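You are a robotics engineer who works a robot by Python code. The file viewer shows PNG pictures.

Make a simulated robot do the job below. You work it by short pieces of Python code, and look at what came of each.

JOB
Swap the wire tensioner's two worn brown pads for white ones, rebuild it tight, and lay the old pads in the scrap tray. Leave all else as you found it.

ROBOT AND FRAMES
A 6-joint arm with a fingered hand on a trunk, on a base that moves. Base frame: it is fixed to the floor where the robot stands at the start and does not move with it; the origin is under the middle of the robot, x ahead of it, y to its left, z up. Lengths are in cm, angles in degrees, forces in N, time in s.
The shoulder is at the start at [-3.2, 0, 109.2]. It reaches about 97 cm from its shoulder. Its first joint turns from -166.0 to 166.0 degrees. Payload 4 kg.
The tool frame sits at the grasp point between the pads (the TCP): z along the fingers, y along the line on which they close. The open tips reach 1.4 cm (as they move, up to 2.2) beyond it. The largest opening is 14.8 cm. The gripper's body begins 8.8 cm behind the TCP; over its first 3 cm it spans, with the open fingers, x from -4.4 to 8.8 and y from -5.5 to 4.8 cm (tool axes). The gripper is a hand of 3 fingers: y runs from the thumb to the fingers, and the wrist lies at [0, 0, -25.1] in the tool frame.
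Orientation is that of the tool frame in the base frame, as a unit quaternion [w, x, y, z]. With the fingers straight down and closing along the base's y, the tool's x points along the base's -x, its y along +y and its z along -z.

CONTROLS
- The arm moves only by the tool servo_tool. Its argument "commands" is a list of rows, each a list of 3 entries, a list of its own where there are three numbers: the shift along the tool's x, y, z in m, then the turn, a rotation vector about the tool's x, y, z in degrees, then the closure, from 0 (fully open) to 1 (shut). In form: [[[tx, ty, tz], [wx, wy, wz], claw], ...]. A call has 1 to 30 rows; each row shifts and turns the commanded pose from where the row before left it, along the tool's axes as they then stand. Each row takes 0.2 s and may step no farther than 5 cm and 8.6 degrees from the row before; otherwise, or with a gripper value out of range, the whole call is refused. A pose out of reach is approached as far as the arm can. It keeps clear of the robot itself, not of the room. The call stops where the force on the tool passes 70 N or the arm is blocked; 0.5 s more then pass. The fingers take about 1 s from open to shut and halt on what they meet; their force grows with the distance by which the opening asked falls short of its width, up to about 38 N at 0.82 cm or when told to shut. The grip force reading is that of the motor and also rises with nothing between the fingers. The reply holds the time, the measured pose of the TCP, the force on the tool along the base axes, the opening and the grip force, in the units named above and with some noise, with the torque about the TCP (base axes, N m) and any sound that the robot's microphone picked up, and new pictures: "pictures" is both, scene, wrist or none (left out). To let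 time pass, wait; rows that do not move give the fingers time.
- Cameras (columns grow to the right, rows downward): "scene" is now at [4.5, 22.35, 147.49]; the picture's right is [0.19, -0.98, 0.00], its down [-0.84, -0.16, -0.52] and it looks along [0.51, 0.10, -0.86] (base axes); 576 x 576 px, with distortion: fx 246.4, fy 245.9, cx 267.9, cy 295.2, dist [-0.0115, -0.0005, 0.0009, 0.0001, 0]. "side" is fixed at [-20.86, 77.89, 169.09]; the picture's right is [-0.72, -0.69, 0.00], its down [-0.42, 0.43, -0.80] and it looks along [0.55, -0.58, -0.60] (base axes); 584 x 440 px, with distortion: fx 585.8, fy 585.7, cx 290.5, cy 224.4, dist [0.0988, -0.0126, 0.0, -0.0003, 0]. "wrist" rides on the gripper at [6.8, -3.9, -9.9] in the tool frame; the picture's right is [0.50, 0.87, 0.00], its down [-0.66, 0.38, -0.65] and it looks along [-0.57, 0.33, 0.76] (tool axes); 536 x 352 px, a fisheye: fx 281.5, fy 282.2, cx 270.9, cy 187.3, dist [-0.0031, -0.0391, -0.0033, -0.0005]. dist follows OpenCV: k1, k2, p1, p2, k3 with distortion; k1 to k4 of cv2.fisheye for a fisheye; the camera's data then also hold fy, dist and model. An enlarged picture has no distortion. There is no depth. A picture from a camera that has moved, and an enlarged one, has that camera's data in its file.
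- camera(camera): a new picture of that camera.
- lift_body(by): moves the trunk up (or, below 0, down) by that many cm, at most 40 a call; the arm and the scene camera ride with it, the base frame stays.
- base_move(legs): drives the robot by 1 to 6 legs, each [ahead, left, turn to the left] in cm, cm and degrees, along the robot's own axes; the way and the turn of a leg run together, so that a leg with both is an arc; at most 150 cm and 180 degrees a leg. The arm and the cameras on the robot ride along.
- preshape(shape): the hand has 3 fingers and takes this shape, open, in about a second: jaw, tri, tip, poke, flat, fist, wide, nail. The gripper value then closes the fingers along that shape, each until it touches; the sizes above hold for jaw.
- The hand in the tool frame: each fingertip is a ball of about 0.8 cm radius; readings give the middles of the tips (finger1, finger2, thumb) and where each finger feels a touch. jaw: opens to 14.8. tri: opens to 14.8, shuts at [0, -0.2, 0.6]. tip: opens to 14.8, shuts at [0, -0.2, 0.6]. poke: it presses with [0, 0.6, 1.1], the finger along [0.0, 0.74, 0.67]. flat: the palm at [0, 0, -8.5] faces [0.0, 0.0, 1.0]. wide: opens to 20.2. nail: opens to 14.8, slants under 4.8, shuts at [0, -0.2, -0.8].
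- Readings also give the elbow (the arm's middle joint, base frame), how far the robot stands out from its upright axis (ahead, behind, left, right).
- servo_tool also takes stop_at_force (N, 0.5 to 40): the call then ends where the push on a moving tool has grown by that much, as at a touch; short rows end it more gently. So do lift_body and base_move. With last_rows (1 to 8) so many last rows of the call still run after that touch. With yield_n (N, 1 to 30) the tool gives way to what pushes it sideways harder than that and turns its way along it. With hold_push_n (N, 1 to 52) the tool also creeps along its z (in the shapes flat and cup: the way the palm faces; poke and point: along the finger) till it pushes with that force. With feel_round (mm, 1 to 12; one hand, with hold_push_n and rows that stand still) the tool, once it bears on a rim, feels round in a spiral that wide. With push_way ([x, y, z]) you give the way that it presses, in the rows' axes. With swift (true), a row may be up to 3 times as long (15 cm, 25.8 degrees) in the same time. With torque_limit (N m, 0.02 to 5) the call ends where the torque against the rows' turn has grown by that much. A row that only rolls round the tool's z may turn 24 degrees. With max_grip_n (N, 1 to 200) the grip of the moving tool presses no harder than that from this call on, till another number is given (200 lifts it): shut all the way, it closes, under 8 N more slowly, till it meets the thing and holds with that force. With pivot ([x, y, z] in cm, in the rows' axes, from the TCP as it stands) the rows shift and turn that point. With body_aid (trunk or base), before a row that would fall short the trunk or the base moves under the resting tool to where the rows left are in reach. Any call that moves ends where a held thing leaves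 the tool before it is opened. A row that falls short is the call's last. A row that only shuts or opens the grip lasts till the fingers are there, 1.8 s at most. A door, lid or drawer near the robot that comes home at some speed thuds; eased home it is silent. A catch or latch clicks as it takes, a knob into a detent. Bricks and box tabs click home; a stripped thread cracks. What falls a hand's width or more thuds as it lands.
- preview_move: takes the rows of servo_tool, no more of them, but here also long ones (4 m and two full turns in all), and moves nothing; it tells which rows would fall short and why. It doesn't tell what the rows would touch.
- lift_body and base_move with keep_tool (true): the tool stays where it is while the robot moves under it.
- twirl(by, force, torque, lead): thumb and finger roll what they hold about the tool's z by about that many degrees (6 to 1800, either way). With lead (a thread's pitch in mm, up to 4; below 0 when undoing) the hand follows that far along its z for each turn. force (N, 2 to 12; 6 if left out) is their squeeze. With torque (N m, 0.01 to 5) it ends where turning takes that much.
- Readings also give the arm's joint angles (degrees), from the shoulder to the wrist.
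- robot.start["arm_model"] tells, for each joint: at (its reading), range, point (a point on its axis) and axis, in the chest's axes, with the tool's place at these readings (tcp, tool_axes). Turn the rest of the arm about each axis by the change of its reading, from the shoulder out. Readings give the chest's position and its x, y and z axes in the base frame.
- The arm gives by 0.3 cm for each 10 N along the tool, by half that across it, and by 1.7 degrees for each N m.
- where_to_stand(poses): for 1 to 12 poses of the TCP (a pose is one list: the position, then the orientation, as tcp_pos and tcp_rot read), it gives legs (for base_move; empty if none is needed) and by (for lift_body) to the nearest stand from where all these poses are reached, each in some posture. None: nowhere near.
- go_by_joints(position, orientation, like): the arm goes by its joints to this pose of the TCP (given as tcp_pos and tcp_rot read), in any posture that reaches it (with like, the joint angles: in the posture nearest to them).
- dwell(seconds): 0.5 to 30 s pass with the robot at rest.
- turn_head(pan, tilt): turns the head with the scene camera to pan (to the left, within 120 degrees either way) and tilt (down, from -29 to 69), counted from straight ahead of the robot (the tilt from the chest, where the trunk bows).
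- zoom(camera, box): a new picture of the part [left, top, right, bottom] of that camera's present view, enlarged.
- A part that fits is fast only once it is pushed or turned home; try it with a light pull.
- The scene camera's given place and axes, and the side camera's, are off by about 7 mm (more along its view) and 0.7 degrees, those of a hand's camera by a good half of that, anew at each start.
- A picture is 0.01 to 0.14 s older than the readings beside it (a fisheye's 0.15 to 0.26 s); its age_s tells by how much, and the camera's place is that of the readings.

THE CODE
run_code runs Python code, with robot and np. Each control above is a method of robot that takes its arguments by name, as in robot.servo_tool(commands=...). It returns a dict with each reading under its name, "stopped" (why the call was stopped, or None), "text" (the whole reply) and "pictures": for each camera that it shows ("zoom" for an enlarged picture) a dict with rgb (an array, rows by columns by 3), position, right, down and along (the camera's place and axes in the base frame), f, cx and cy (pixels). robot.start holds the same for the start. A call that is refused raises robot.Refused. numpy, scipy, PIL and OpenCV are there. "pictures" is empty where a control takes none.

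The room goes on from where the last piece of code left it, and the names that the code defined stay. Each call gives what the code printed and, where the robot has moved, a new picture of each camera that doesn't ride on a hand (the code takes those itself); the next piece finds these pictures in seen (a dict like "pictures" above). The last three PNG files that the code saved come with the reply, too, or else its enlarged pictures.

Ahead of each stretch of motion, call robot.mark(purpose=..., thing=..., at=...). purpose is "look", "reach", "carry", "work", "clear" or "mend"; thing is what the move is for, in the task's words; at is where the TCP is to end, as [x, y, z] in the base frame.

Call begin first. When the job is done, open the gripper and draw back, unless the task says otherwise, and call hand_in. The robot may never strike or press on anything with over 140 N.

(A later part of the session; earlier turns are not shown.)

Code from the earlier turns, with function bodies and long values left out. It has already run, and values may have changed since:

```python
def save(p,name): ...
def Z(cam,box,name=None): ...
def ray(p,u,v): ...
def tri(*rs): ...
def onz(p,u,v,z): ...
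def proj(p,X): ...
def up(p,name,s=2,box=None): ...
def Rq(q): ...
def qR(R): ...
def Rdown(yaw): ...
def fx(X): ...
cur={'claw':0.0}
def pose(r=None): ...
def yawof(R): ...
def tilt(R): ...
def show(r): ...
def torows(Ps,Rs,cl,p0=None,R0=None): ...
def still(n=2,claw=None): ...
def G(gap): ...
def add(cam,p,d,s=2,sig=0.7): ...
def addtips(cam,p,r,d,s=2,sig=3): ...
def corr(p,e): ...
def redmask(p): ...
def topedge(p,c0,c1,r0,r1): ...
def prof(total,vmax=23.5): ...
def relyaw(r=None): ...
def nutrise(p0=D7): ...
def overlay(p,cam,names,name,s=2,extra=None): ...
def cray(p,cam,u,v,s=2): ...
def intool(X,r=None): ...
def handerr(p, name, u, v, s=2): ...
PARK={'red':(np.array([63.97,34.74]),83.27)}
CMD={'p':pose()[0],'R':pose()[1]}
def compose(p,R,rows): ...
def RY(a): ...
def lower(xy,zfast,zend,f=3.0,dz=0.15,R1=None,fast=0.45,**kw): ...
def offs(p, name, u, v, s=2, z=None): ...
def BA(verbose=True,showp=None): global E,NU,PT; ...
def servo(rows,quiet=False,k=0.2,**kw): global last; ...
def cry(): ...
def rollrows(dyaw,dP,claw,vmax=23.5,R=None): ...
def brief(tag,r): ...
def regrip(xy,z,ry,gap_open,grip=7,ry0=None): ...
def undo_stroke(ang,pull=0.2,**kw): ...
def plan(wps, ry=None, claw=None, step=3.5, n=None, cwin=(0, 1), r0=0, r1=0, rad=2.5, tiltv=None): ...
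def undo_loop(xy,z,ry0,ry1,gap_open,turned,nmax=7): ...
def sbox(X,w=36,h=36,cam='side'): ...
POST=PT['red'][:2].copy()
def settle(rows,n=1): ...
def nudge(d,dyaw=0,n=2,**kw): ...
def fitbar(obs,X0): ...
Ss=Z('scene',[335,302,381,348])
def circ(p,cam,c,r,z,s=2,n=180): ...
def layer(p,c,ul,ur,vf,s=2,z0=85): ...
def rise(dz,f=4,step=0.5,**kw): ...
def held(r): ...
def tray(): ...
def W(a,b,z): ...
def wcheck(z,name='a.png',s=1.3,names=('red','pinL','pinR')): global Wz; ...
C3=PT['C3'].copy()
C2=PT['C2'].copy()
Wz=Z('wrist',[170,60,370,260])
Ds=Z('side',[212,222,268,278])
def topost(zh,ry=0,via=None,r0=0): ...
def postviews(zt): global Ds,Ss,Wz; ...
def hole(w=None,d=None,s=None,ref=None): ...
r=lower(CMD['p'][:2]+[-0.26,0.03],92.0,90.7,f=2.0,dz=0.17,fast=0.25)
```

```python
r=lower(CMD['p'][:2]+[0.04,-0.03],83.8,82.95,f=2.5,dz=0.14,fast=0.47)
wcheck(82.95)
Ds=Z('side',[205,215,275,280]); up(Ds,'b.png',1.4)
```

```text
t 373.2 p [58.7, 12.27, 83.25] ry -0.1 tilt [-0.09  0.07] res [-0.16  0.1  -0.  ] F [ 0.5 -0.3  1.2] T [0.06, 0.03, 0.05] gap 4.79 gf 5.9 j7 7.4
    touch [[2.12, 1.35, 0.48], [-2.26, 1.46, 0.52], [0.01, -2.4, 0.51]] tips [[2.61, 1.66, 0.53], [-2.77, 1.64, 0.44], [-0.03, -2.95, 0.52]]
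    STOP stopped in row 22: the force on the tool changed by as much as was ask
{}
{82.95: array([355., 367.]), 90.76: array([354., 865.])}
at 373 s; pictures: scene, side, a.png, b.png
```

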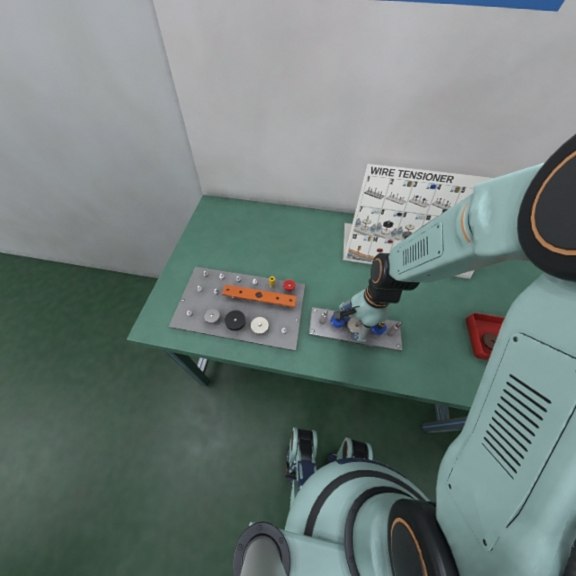

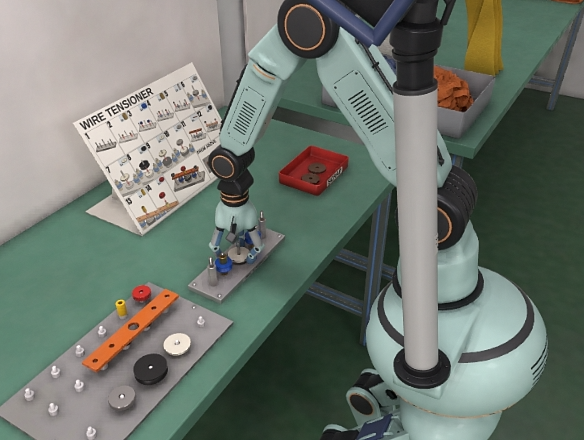

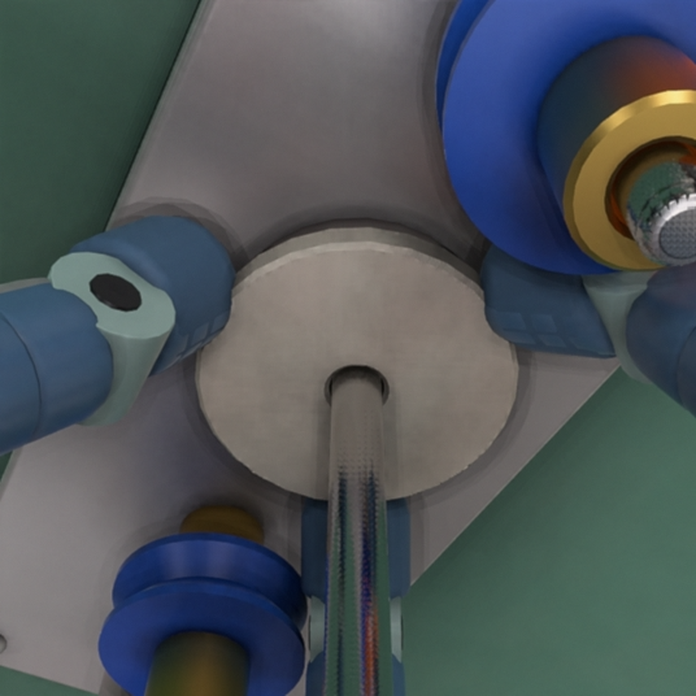

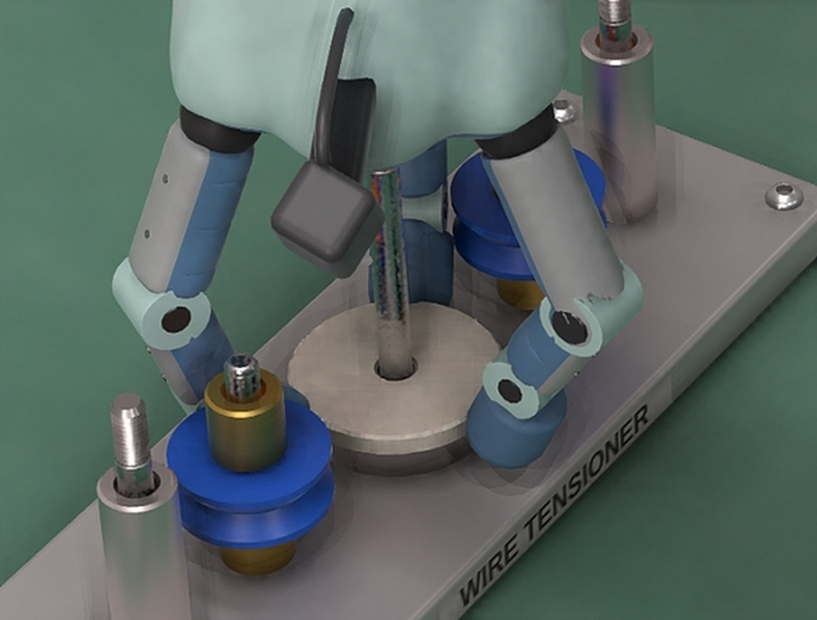

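```python
robot.mark(purpose='clear',thing='first white pad',at=[POST[0],POST[1],93.5])
cur['fixed']=False
r=servo(still(1,G(6.1)),k=0.4)
robot.mark(purpose='reach',thing='black pulley',at=[C3[0],C3[1],83.15])
p=CMD['p'].copy(); q=np.array([59.08,12.13]); pk=PARK['pulley'][0]
r=servo(settle(plan([[q[0],q[1],83.6],[q[0],q[1],94.0],[53.5,26,93.2],[pk[0],pk[1],89],[pk[0],pk[1],84.9]],ry=0,claw=G(7.0),rad=2.3,cwin=(0.45,0.7),step=3.6)),k=0.4)
Wz=Z('wrist',[170,60,370,260]); overlay(Wz,'wrist',['C3','C4','C2'],'a.png',1.3)
p,R=pose(); print({zz:(proj(corr(Wz,E['wrist']),p+R.apply([0,0,p[2]-zz]))*1.3).round() for zz in (83.25,83.0)})
Ds=Z('side',[205,215,275,280]); up(Ds,'b.png',1.2)
```

```text
t 374.2 p [58.69, 12.26, 83.2] ry -0.1 tilt [-0.16 -0.02] res [-0.17  0.09 -0.05] F [ 0.26 -0.16  1.01] T [-0.02, 0.03, 0.01] gap 6.18 gf 0.0 j7 7.4
t 378.7 p [46.58, 44.79, 84.76] ry -0.1 tilt [-0.16 -0.02] res [ 0.04  0.01 -0.14] F [1.3 0.2 0.1] T [0.02, -0.01, -0.03] gap 7.04 gf 0.2 j7 54.4
{'C3': (352, 332), 'C2': (192, 570)}
{83.25: array([354., 341.]), 83.0: array([354., 333.])}
at 379 s; pictures: scene, side, a.png, b.png
```

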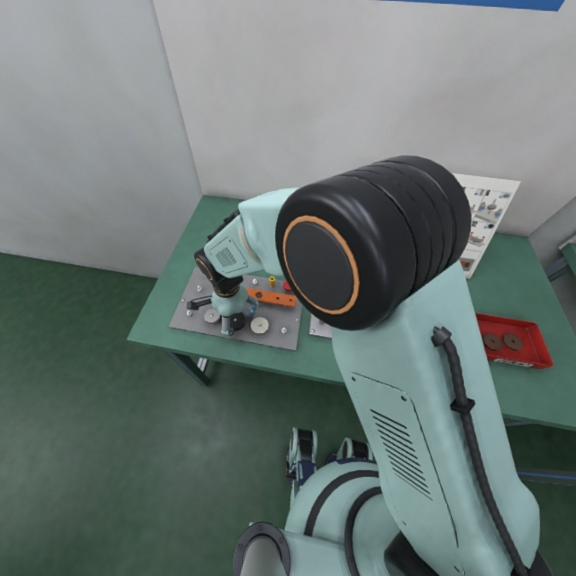

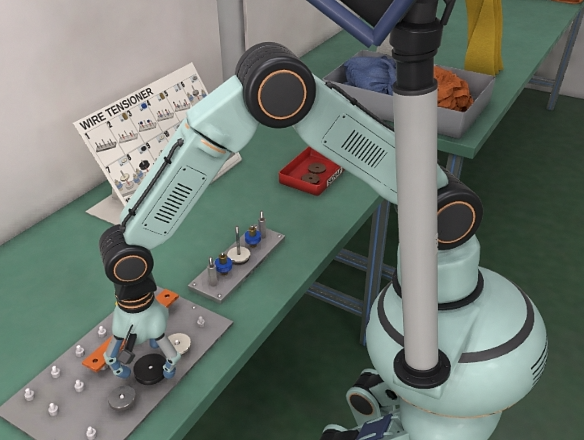

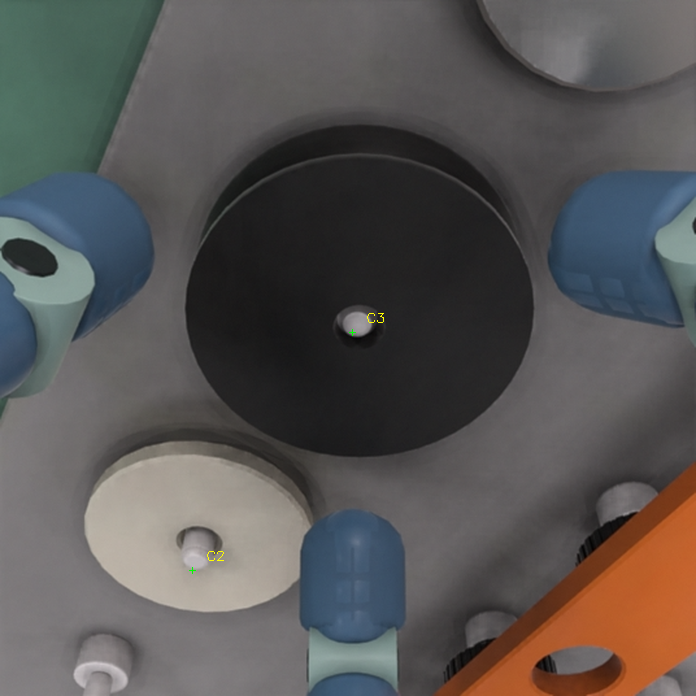

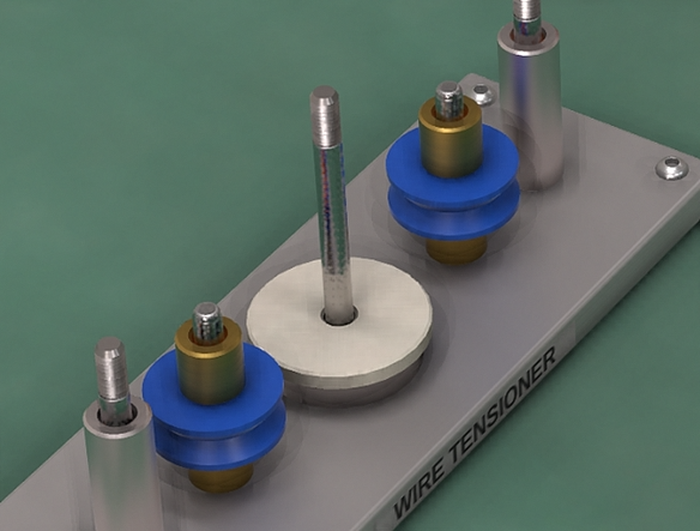

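```python
cur['fixed']=True
r=servo(plan([np.r_[CMD['p'][:2]+[-0.02,0.1],83.17]],ry=0,n=4)+still(6,1.0),max_grip_n=8)
if held(r) and np.linalg.norm(r['mean force'])<2.5:
    robot.mark(purpose='carry',thing='black pulley',at=[POST[0],POST[1],84.35])
    r=topost(93.0,via=[W(56.5,15,94.9)])
    postviews(-0.07)
```

```text
t 381.9 p [46.51, 44.88, 83.17] ry -0.1 tilt [-0.16 -0.02] res [-0.02 -0.    0.  ] F [-0.11  0.22  0.08] T [0.0, 0.03, 0.01] gap 5.52 gf 7.5 j7 54.7
    touch [[2.5, 1.69, 0.54], [-2.44, 1.63, 0.45], [-0.01, -2.82, 0.47]] tips [[2.98, 1.65, 0.53], [-3.04, 1.8, 0.45], [0.04, -3.39, 0.49]]
t 386.6 p [58.97, 12.15, 93.12] ry -0.1 tilt [-0.16 -0.02] res [-0.04  0.01  0.12] F [ 0.3  0.1 -0.3] T [0.02, -0.01, 0.02] gap 5.49 gf 8.4 j7 6.6
    touch [[2.5, 1.65, 0.44], [-2.5, 1.52, 0.46], [0.04, -2.8, 0.46]] tips [[3.04, 1.77, 0.45], [-3.04, 1.8, 0.45], [0.04, -3.39, 0.49]]
{'red': (351, 343), 'pinR': (204, 465)}
{'red': (401, 324), 'top': (395, 233)}
{'red': (314, 337), 'top': (361, 272)}
wrist axis [349. 448.]
at 387 s; pictures: scene, side, a.png, b.png, c.png
```

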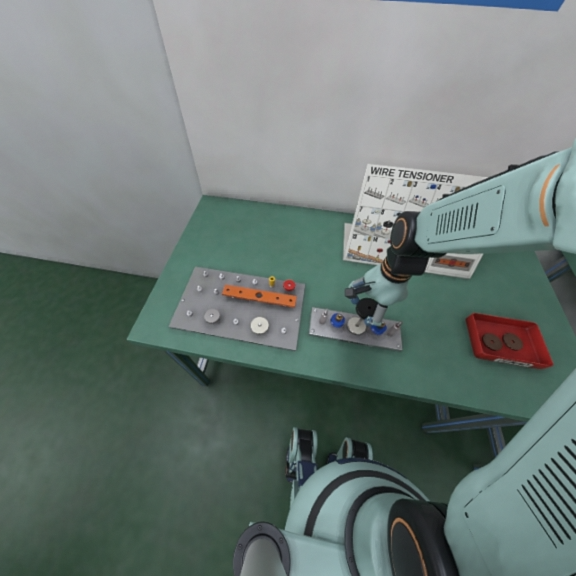

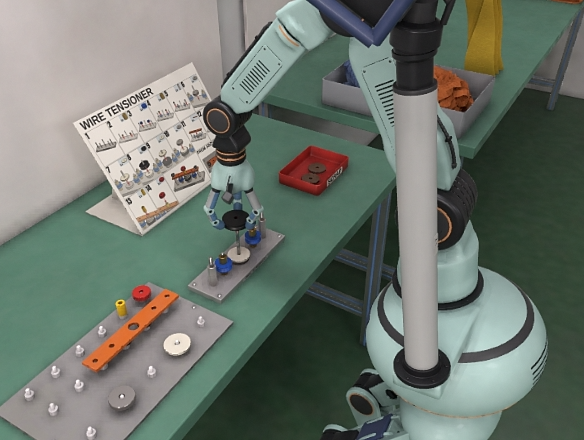

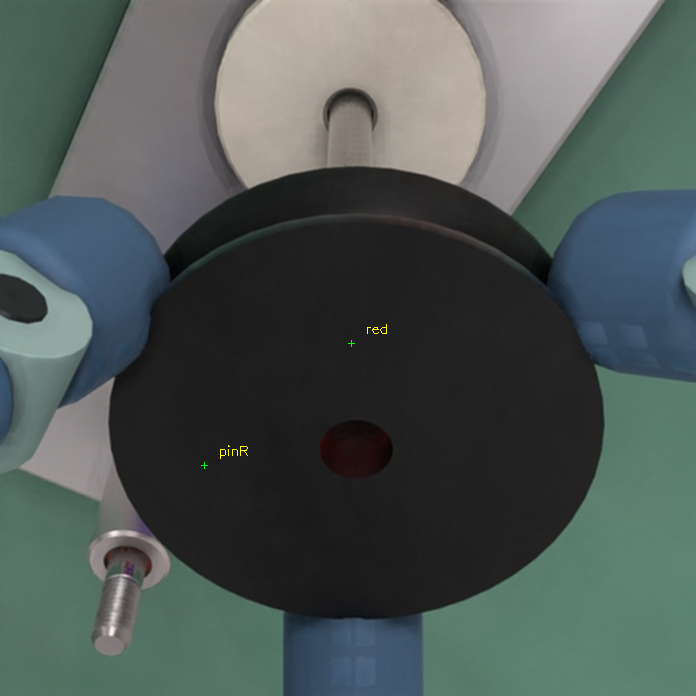

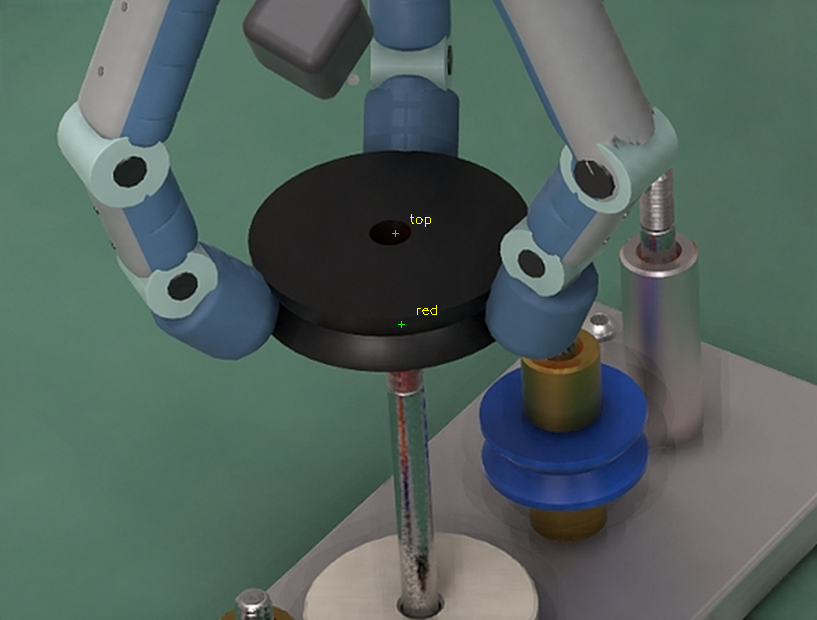

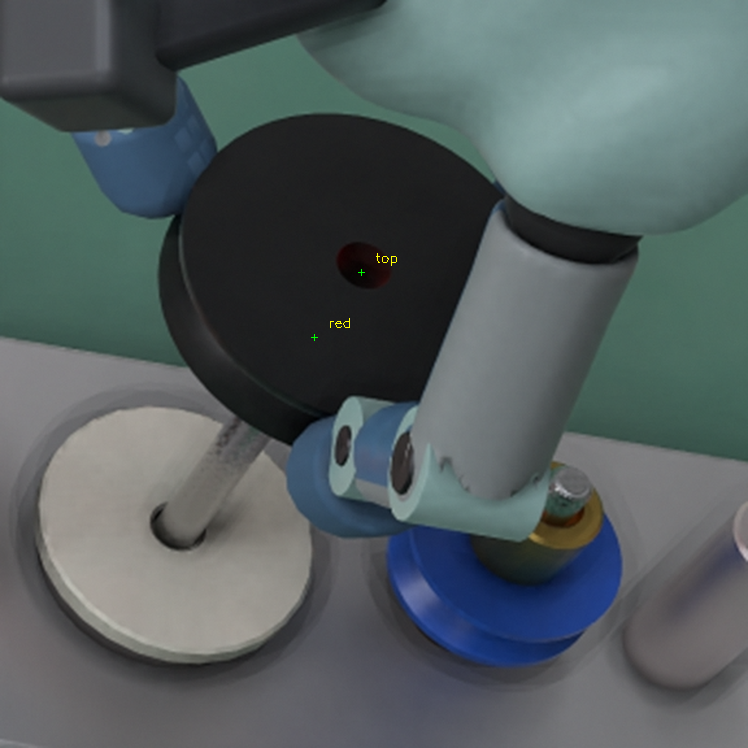

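```python
def hole(w=None,d=None,s=None,ref=None):
    rs=[]
    if d: rs.append(cray(Ds,'side',*d,1.4))
    if s: rs.append(cray(Ss,'scene',*s,1.3))
    ref=POST if ref is None else ref; Xs=[]
    if len(rs)==2:
        X,e=tri(*rs); Xs.append(X); print('fixed cams',X.round(2),np.round(e,2),'off',(X[:2]-ref[:2]).round(2))
    if w:
        X2,e=tri(*rs,cray(Wz,'wrist',*w,1.3)); Xs.append(X2); print('all',X2.round(2),np.round(e,2),'off',(X2[:2]-ref[:2]).round(2),'in tool',intool(X2))
    print('tcp off',(pose()[0][:2]-ref[:2]).round(2),'cmd off',(CMD['p'][:2]-ref[:2]).round(2))
    return np.mean(Xs,0)[:2]-ref[:2]
d=hole((356,449),(390,232),(364,265))
assert np.linalg.norm(d)<0.4
cur['fixed']=True
r=lower(CMD['p'][:2]-0.8*d,92.5,91.2,f=2.0,dz=0.17,fast=0.25)
if not r['stopped']:
    r=lower(CMD['p'][:2],84.8,83.95,f=2.5,dz=0.14,fast=0.47)
wcheck(84.42)
Ds=Z('side',[205,215,275,280]); up(Ds,'b.png',1.4)
```

```text
fixed cams [59.17 12.13 93.11] [0. 0.] off [ 0.16 -0.01]
all [59.11 12.16 93.16] [0.02 0.03 0.04] off [0.09 0.02] in tool [-0.02  0.13 -0.04]
tcp off [-0.04  0.01] cmd off [-0.02  0.01]
t 389.1 p [58.95, 12.17, 91.16] ry -0.1 tilt [0.3 0.2] res [ 0.06  0.03 -0.04] F [ 0.2 -1.1 -0.1] T [-0.02, -0.05, -0.03] gap 5.47 gf 7.6 j7 6.8
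    touch [[2.48, 1.59, 0.51], [-2.52, 1.62, 0.45], [0.03, -2.83, 0.5]] tips [[3.04, 1.77, 0.45], [-3.04, 1.8, 0.45], [0.04, -3.39, 0.49]]
t 393.6 p [58.99, 12.18, 84.26] ry -0.1 tilt [0.3 0.2] res [ 0.1   0.04 -0.01] F [ 0.1 -0.5  0.5] T [-0.01, 0.0, -0.01] gap 5.49 gf 8.0 j7 7.2
    touch [[2.55, 1.62, 0.51], [-2.53, 1.66, 0.44], [0.04, -2.81, 0.49]] tips [[3.04, 1.77, 0.45], [-3.05, 1.87, 0.55], [-0.03, -3.28, 0.49]]
    STOP stopped in row 20: the force on the tool changed by as much as was ask
{'pinL': (650, 177)}
{84.42: array([353., 400.]), 90.76: array([352., 778.])}
at 394 s; pictures: scene, side, a.png, b.png
```

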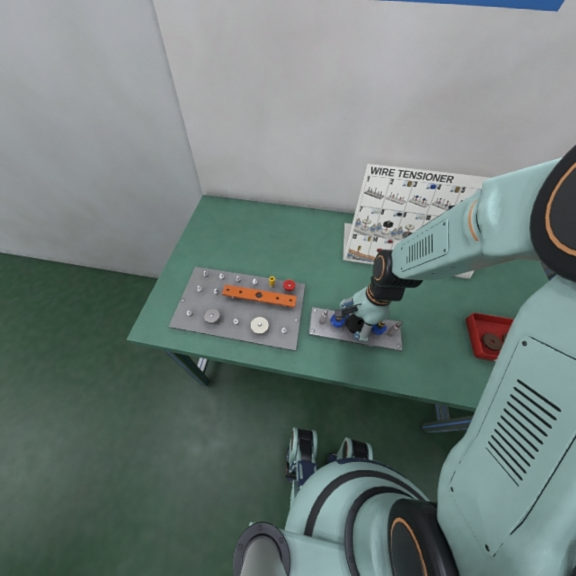

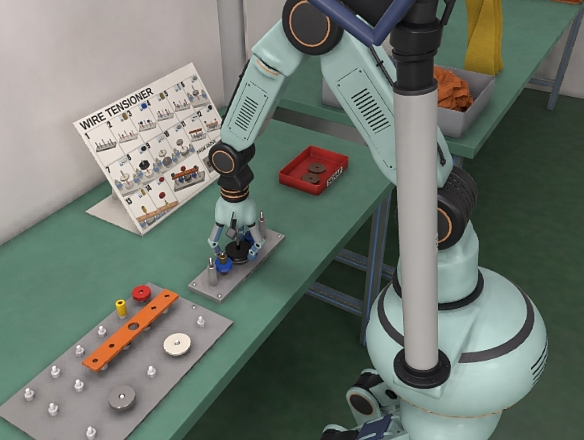

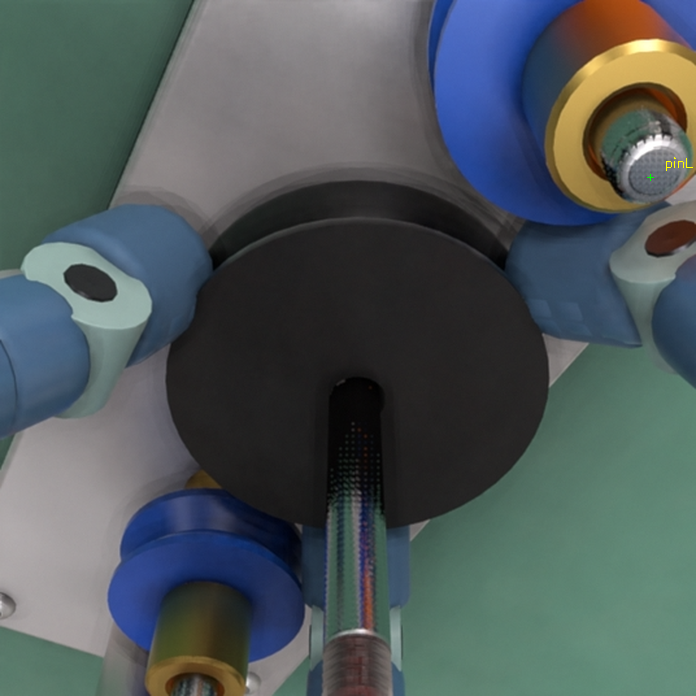

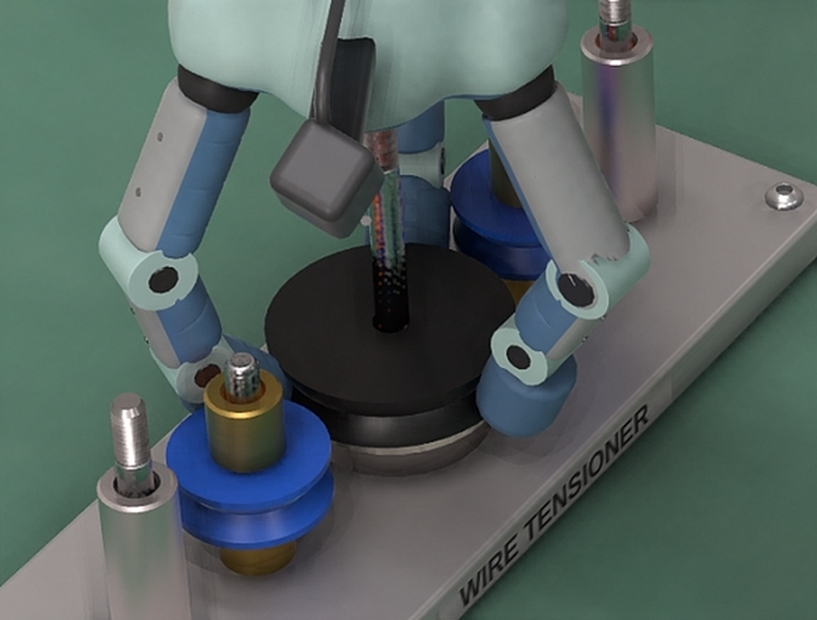

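```python
robot.mark(purpose='clear',thing='black pulley',at=[POST[0],POST[1],93.5])
cur['fixed']=False
r=servo(still(1,G(7.0)),k=0.4)
robot.mark(purpose='reach',thing='second white pad',at=[C2[0],C2[1],82.68])
q=np.array([59.08,12.13])
r=servo(settle(plan([[q[0],q[1],84.6],[q[0],q[1],94.0],[53.5,24,93.2],[C2[0],C2[1],89],[C2[0],C2[1],84.4]],ry=0,claw=G(6.2),rad=2.3,cwin=(0.45,0.7),step=3.6)),k=0.4)
Wz=Z('wrist',[170,60,370,260]); overlay(Wz,'wrist',['C3','C1','C2'],'a.png',1.3)
p,R=pose(); print({zz:(proj(corr(Wz,E['wrist']),p+R.apply([0,0,p[2]-zz]))*1.3).round() for zz in (82.4,83.0)})
Ds=Z('side',[205,215,275,280]); up(Ds,'b.png',1.2)
```

```text
t 394.6 p [59.0, 12.19, 84.24] ry -0.1 tilt [0.3 0.2] res [ 0.11  0.05 -0.03] F [-0.38 -0.27  0.52] T [-0.03, 0.03, 0.01] gap 7.09 gf 0.0 j7 7.1
t 398.7 p [48.1, 37.71, 84.43] ry -0.1 tilt [-0.14 -0.18] res [-0.02 -0.07  0.03] F [ 0.5 -0.7  0. ] T [0.01, 0.0, -0.02] gap 6.18 gf 0.1 j7 49.5
{'C1': (186, 584), 'C2': (350, 344)}
{82.4: array([346., 326.]), 83.0: array([346., 345.])}
at 399 s; pictures: scene, side, a.png, b.png
```

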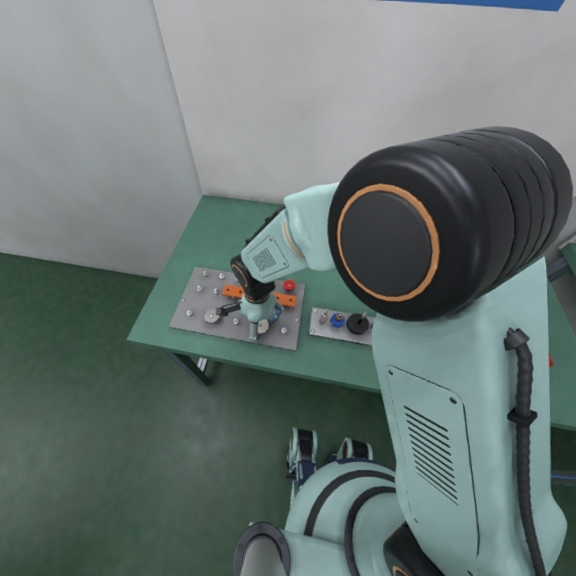

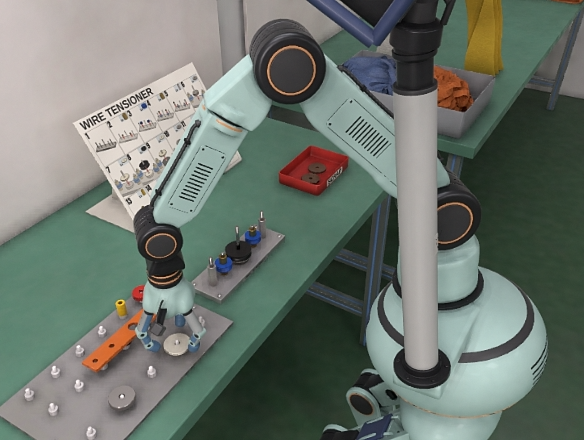

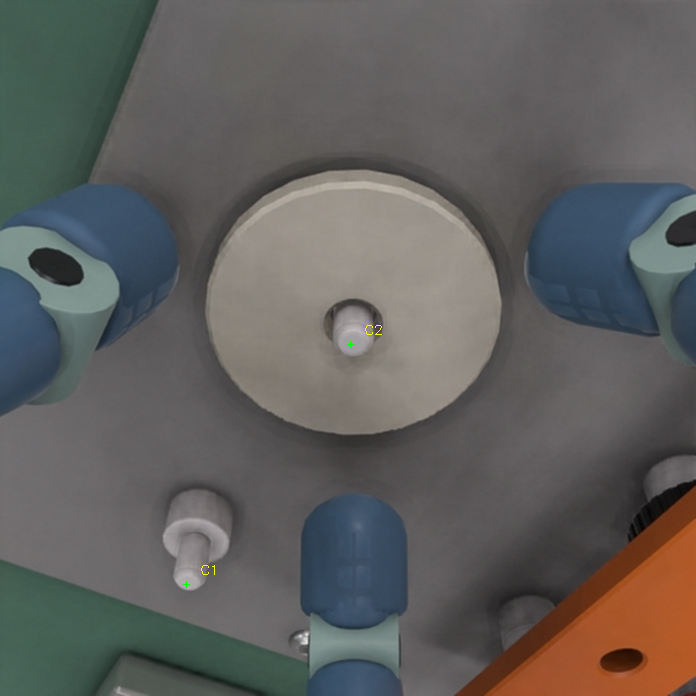

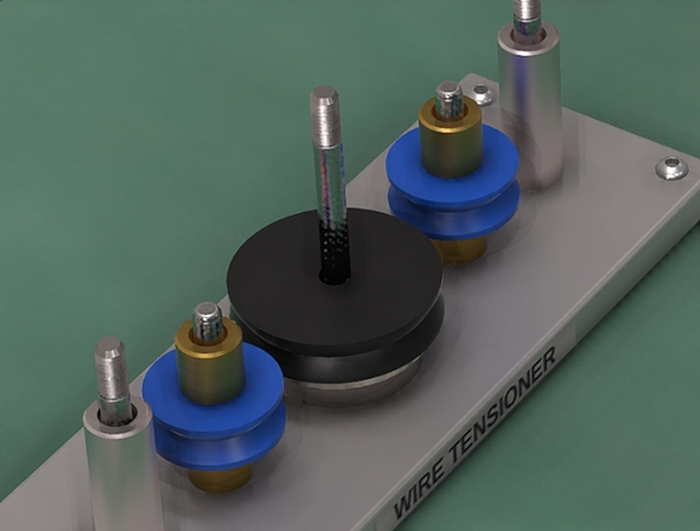

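```python
cur['fixed']=True
r=servo(plan([np.r_[CMD['p'][:2]+[0.02,0.0],82.72]],ry=0,n=4)+still(6,1.0),max_grip_n=6)
if held(r) and np.linalg.norm(r['mean force'])<2.5:
    robot.mark(purpose='carry',thing='second white pad',at=[POST[0],POST[1],85.6])
    r=topost(92.6,via=[W(56.5,15,94.4)])
    postviews(0.33)
```

```text
t 401.7 p [47.95, 37.75, 82.58] ry -0.1 tilt [-0.16 -0.02] res [-0.18 -0.   -0.14] F [ 0.2   0.11 -0.02] T [0.0, 0.05, -0.01] gap 4.67 gf 6.3 j7 49.9
    touch [[2.21, 1.43, 0.61], [-2.25, 1.36, 0.56], [0.02, -2.4, 0.61]] tips [[2.71, 1.56, 0.61], [-2.8, 1.62, 0.58], [-0.02, -2.99, 0.52]]
t 405.8 p [58.97, 12.13, 92.64] ry -0.1 tilt [-0.23 -0.11] res [-0.04 -0.01  0.04] F [0.1 0.3 0.5] T [0.03, -0.02, -0.01] gap 4.65 gf 6.0 j7 6.6
    touch [[2.16, 1.44, 0.68], [-2.1, 1.47, 0.6], [0.01, -2.36, 0.59]] tips [[2.71, 1.56, 0.61], [-2.8, 1.62, 0.58], [0.04, -2.98, 0.6]]
{'red': (355, 372), 'pinR': (204, 487)}
{'red': (401, 324), 'top': (399, 266)}
{'red': (314, 337), 'top': (345, 297)}
wrist axis [352. 439.]
at 406 s; pictures: scene, side, a.png, b.png, c.png
```

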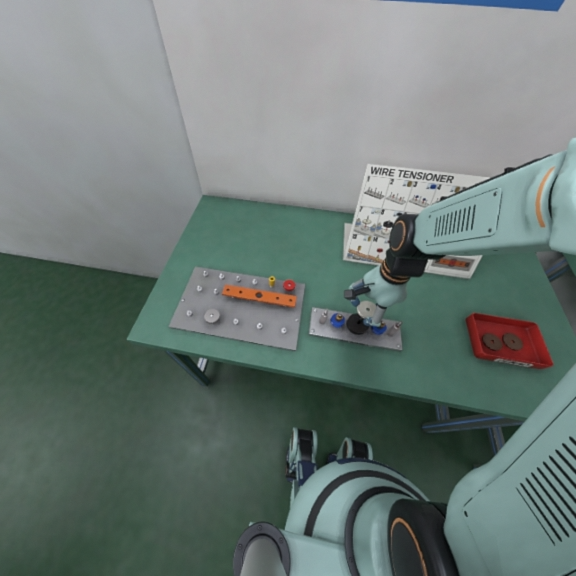

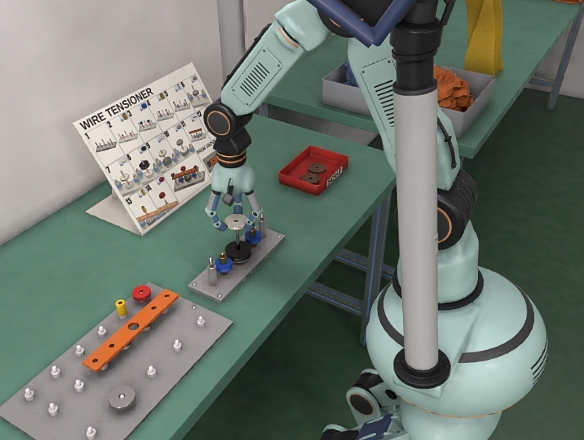

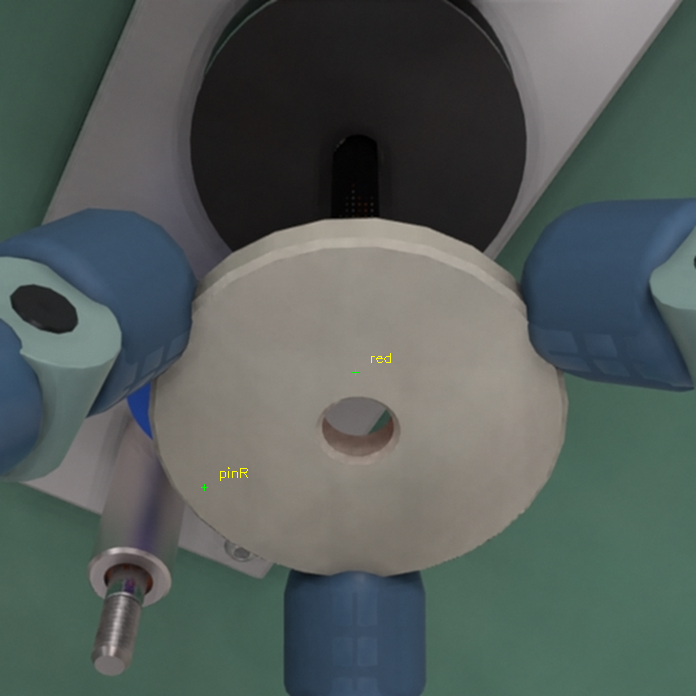

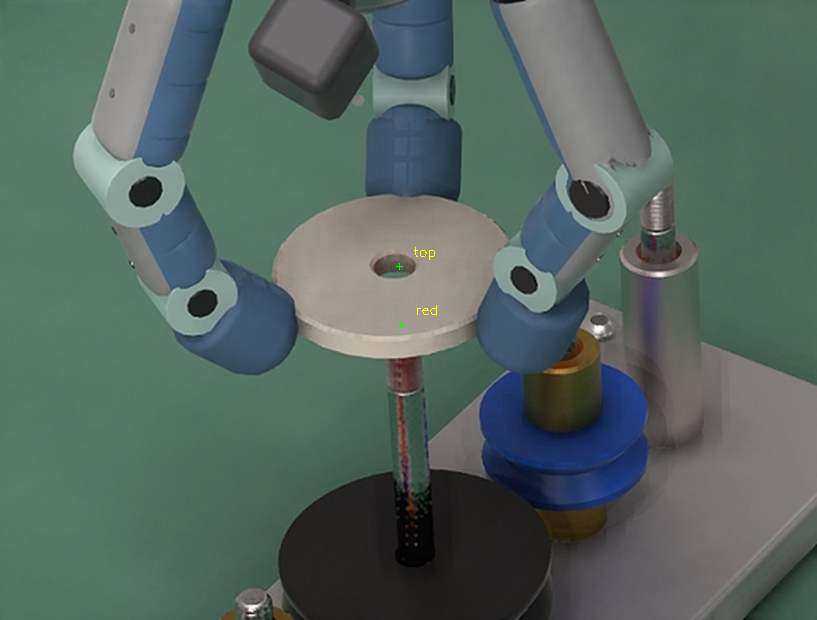

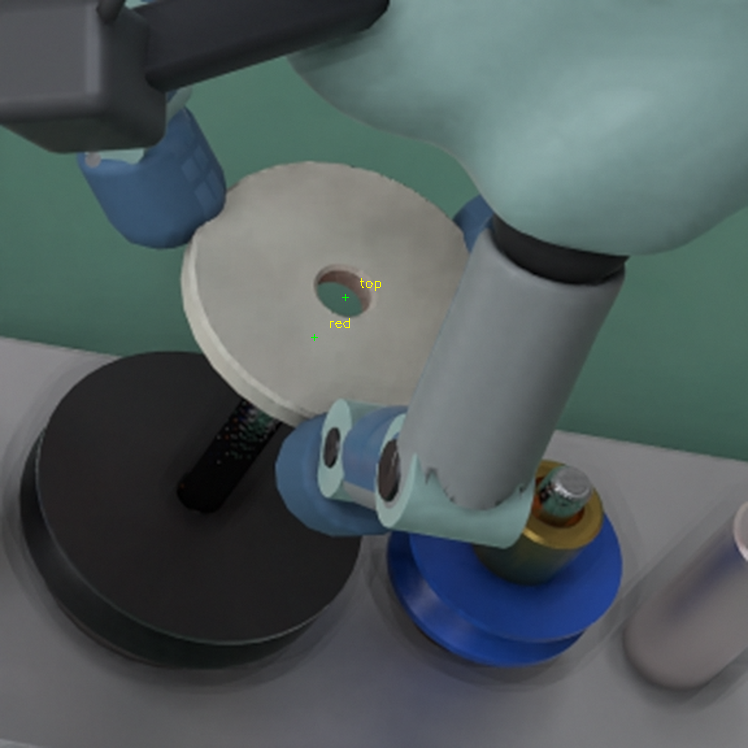

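```python
d=hole((360,430),(394,265),(345,290))
assert np.linalg.norm(d)<0.4
cur['fixed']=True
r=lower(CMD['p'][:2]-0.9*d,92.0,90.8,f=2.0,dz=0.17,fast=0.25)
if not r['stopped']:
    r=lower(CMD['p'][:2],86.2,85.2,f=2.5,dz=0.14,fast=0.47)
Ds=Z('side',[205,215,275,280]); up(Ds,'b.png',1.4)
```

```text
fixed cams [59.11 12.15 92.29] [0.01 0.01] off [0.1  0.01]
all [59.02 12.21 92.33] [0.03 0.07 0.1 ] off [0.01 0.08] in tool [0.07 0.07 0.31]
tcp off [-0.04 -0.01] cmd off [-0.02 -0.  ]
t 408.4 p [59.0, 12.14, 90.72] ry -0.2 tilt [0.32 0.04] res [ 0.05  0.05 -0.08] F [-0.2 -0.1 -0.5] T [0.05, -0.02, 0.01] gap 4.65 gf 6.0 j7 6.6
    touch [[2.22, 1.41, 0.63], [-2.31, 1.47, 0.54], [0.05, -2.43, 0.62]] tips [[2.68, 1.48, 0.62], [-2.8, 1.62, 0.58], [0.04, -2.98, 0.6]]
t 412.2 p [58.92, 12.2, 85.6] ry -0.0 tilt [0.39 0.13] res [-0.03  0.11 -0.  ] F [-1.1  0.   1.3] T [0.06, -0.01, -0.03] gap 4.64 gf 5.4 j7 6.9
    touch [[2.22, 1.31, 0.6], [-2.19, 1.37, 0.62], [-0.01, -2.48, 0.59]] tips [[2.69, 1.52, 0.55], [-2.8, 1.62, 0.58], [0.04, -2.98, 0.6]]
    STOP stopped in row 17: the force on the tool changed by as much as was ask
at 412 s; pictures: scene, side, b.png
```

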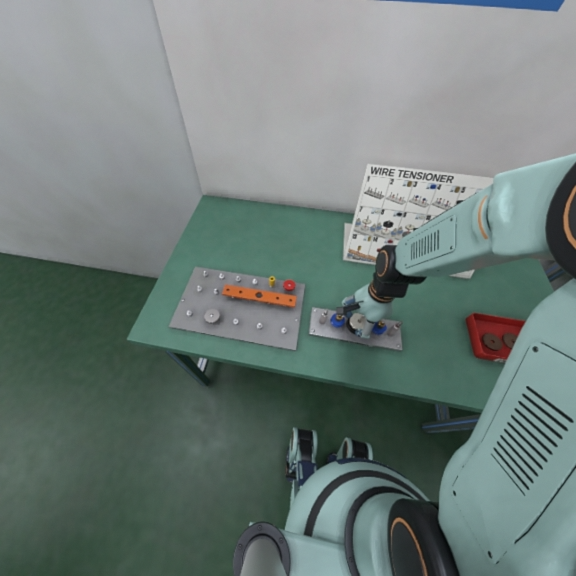

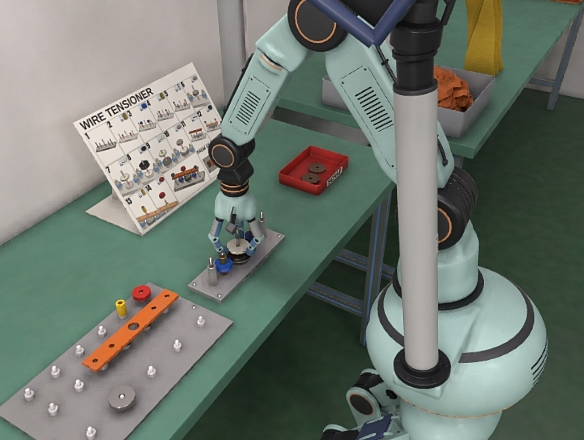

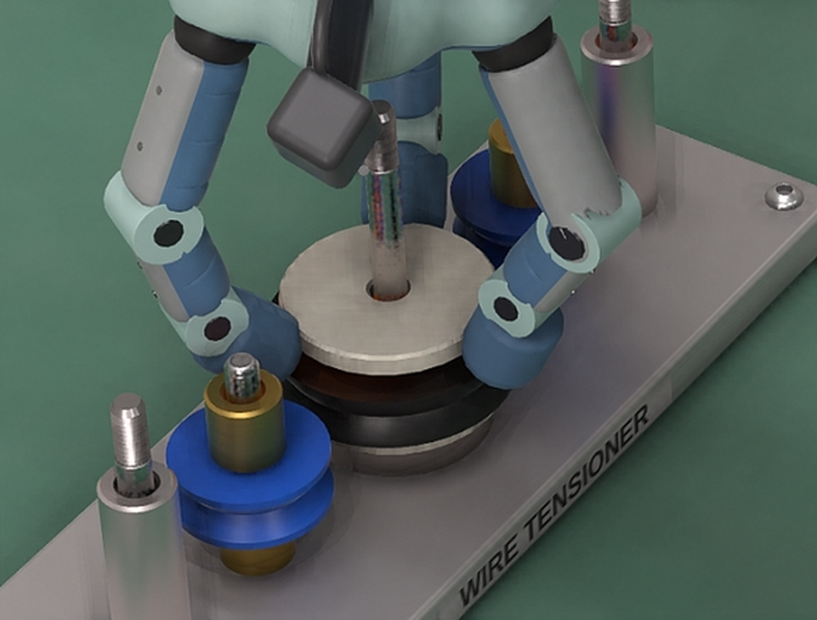

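```python
robot.mark(purpose='clear',thing='second white pad',at=[POST[0],POST[1],93.5])
cur['fixed']=False
r=servo(still(1,G(6.2)),k=0.4)
pk=PARK['washer'][0]
robot.mark(purpose='reach',thing='upper steel washer',at=[pk[0],pk[1],83.22])
q=CMD['p'][:2].copy()
r=servo(settle(plan([[q[0],q[1],94.0],[53.5,26,93.2],[pk[0],pk[1],89],[pk[0],pk[1],84.9]],ry=0,claw=G(5.7),rad=2.3,cwin=(0.45,0.7),step=3.8)),k=0.4)
Wz=Z('wrist',[170,60,370,260]); overlay(Wz,'wrist',['C3','C4','C5'],'a.png',1.3)
p,R=pose(); print({zz:(proj(corr(Wz,E['wrist']),p+R.apply([0,0,p[2]-zz]))*1.3).round() for zz in (82.8,83.0)})
Ds=Z('side',[205,215,275,280]); up(Ds,'b.png',1.2)
```

```text
t 413.2 p [58.96, 12.22, 85.58] ry -0.0 tilt [0.39 0.13] res [ 0.01  0.13 -0.02] F [-0.68 -0.22  0.67] T [0.02, 0.0, 0.03] gap 6.24 gf 0.1 j7 6.9
t 417.9 p [44.78, 51.82, 84.94] ry -0.2 tilt [-0.16 -0.02] res [-0.2   0.02  0.04] F [-0.1 -0.9  0.2] T [-0.01, 0.0, -0.02] gap 5.73 gf 0.1 j7 58.1
{'C3': (192, 570), 'C4': (353, 335)}
{82.8: array([346., 322.]), 83.0: array([346., 328.])}
at 418 s; pictures: scene, side, a.png, b.png
```

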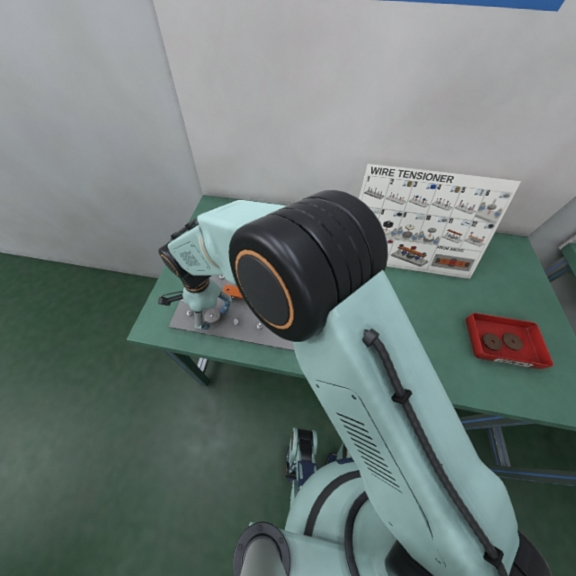

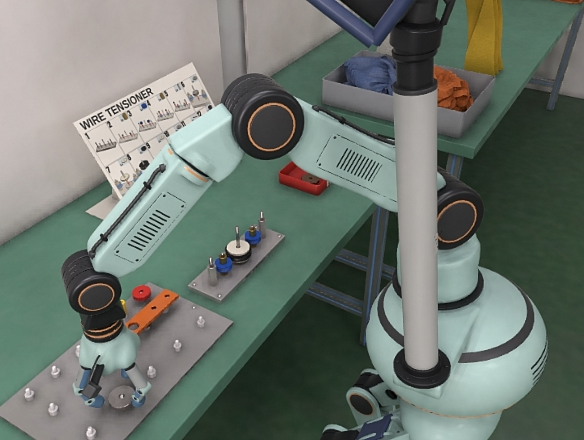

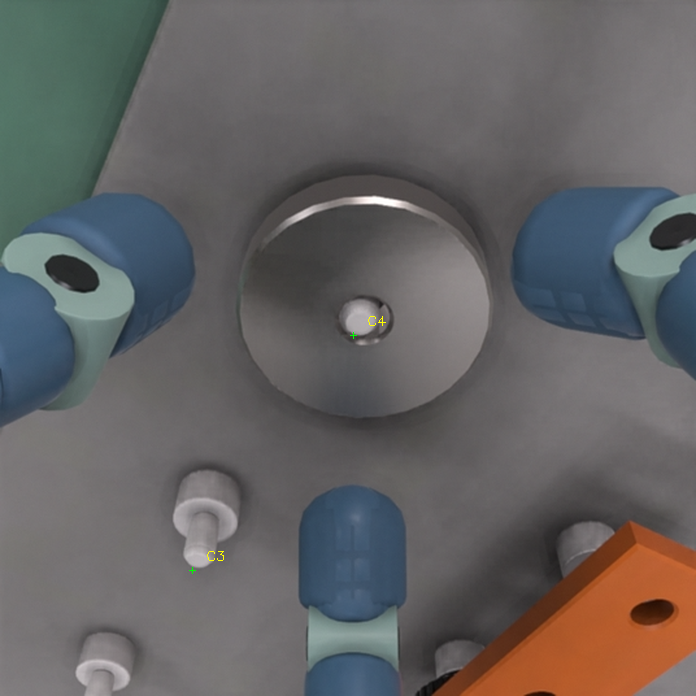

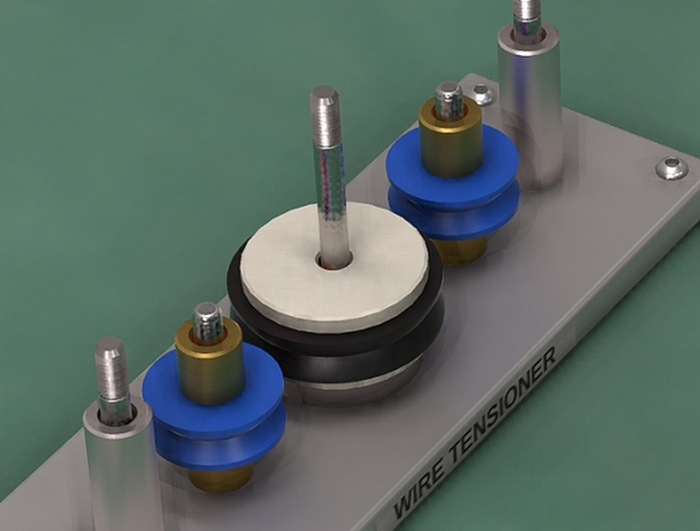

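```python
cur['fixed']=True
r=servo(plan([np.r_[CMD['p'][:2]+[0.16,0.12],83.17]],ry=0,n=4)+still(6,1.0),max_grip_n=8)
if held(r) and np.linalg.norm(r['mean force'])<2.5:
    robot.mark(purpose='carry',thing='upper steel washer',at=[POST[0],POST[1],86.4])
    r=topost(93.0,via=[W(56.5,15,94.9)])
    postviews(0.35)
```

```text
t 421.1 p [44.93, 51.95, 83.04] ry -0.2 tilt [-0.16 -0.02] res [-0.13  0.02 -0.13] F [-0.32 -0.13 -0.05] T [0.02, -0.01, 0.04] gap 4.11 gf 7.8 j7 58.1
    touch [[1.86, 1.28, 0.6], [-1.9, 1.12, 0.66], [-0.02, -2.18, 0.69]] tips [[2.44, 1.37, 0.63], [-2.5, 1.44, 0.58], [0.01, -2.71, 0.6]]
t 426.7 p [59.07, 12.11, 92.88] ry -0.0 tilt [-0.23 -0.11] res [ 0.06 -0.03 -0.12] F [-0.7  0.  -0.9] T [-0.02, 0.0, -0.02] gap 4.11 gf 7.8 j7 6.6
    touch [[1.97, 1.28, 0.57], [-1.97, 1.33, 0.57], [-0.02, -2.08, 0.51]] tips [[2.36, 1.47, 0.56], [-2.5, 1.44, 0.58], [0.1, -2.54, 0.57]]
{'red': (353, 343), 'pinR': (204, 466)}
{'red': (401, 324), 'top': (396, 256)}
{'red': (314, 337), 'top': (352, 286)}
wrist axis [355. 422.]
at 427 s; pictures: scene, side, a.png, b.png, c.png
```

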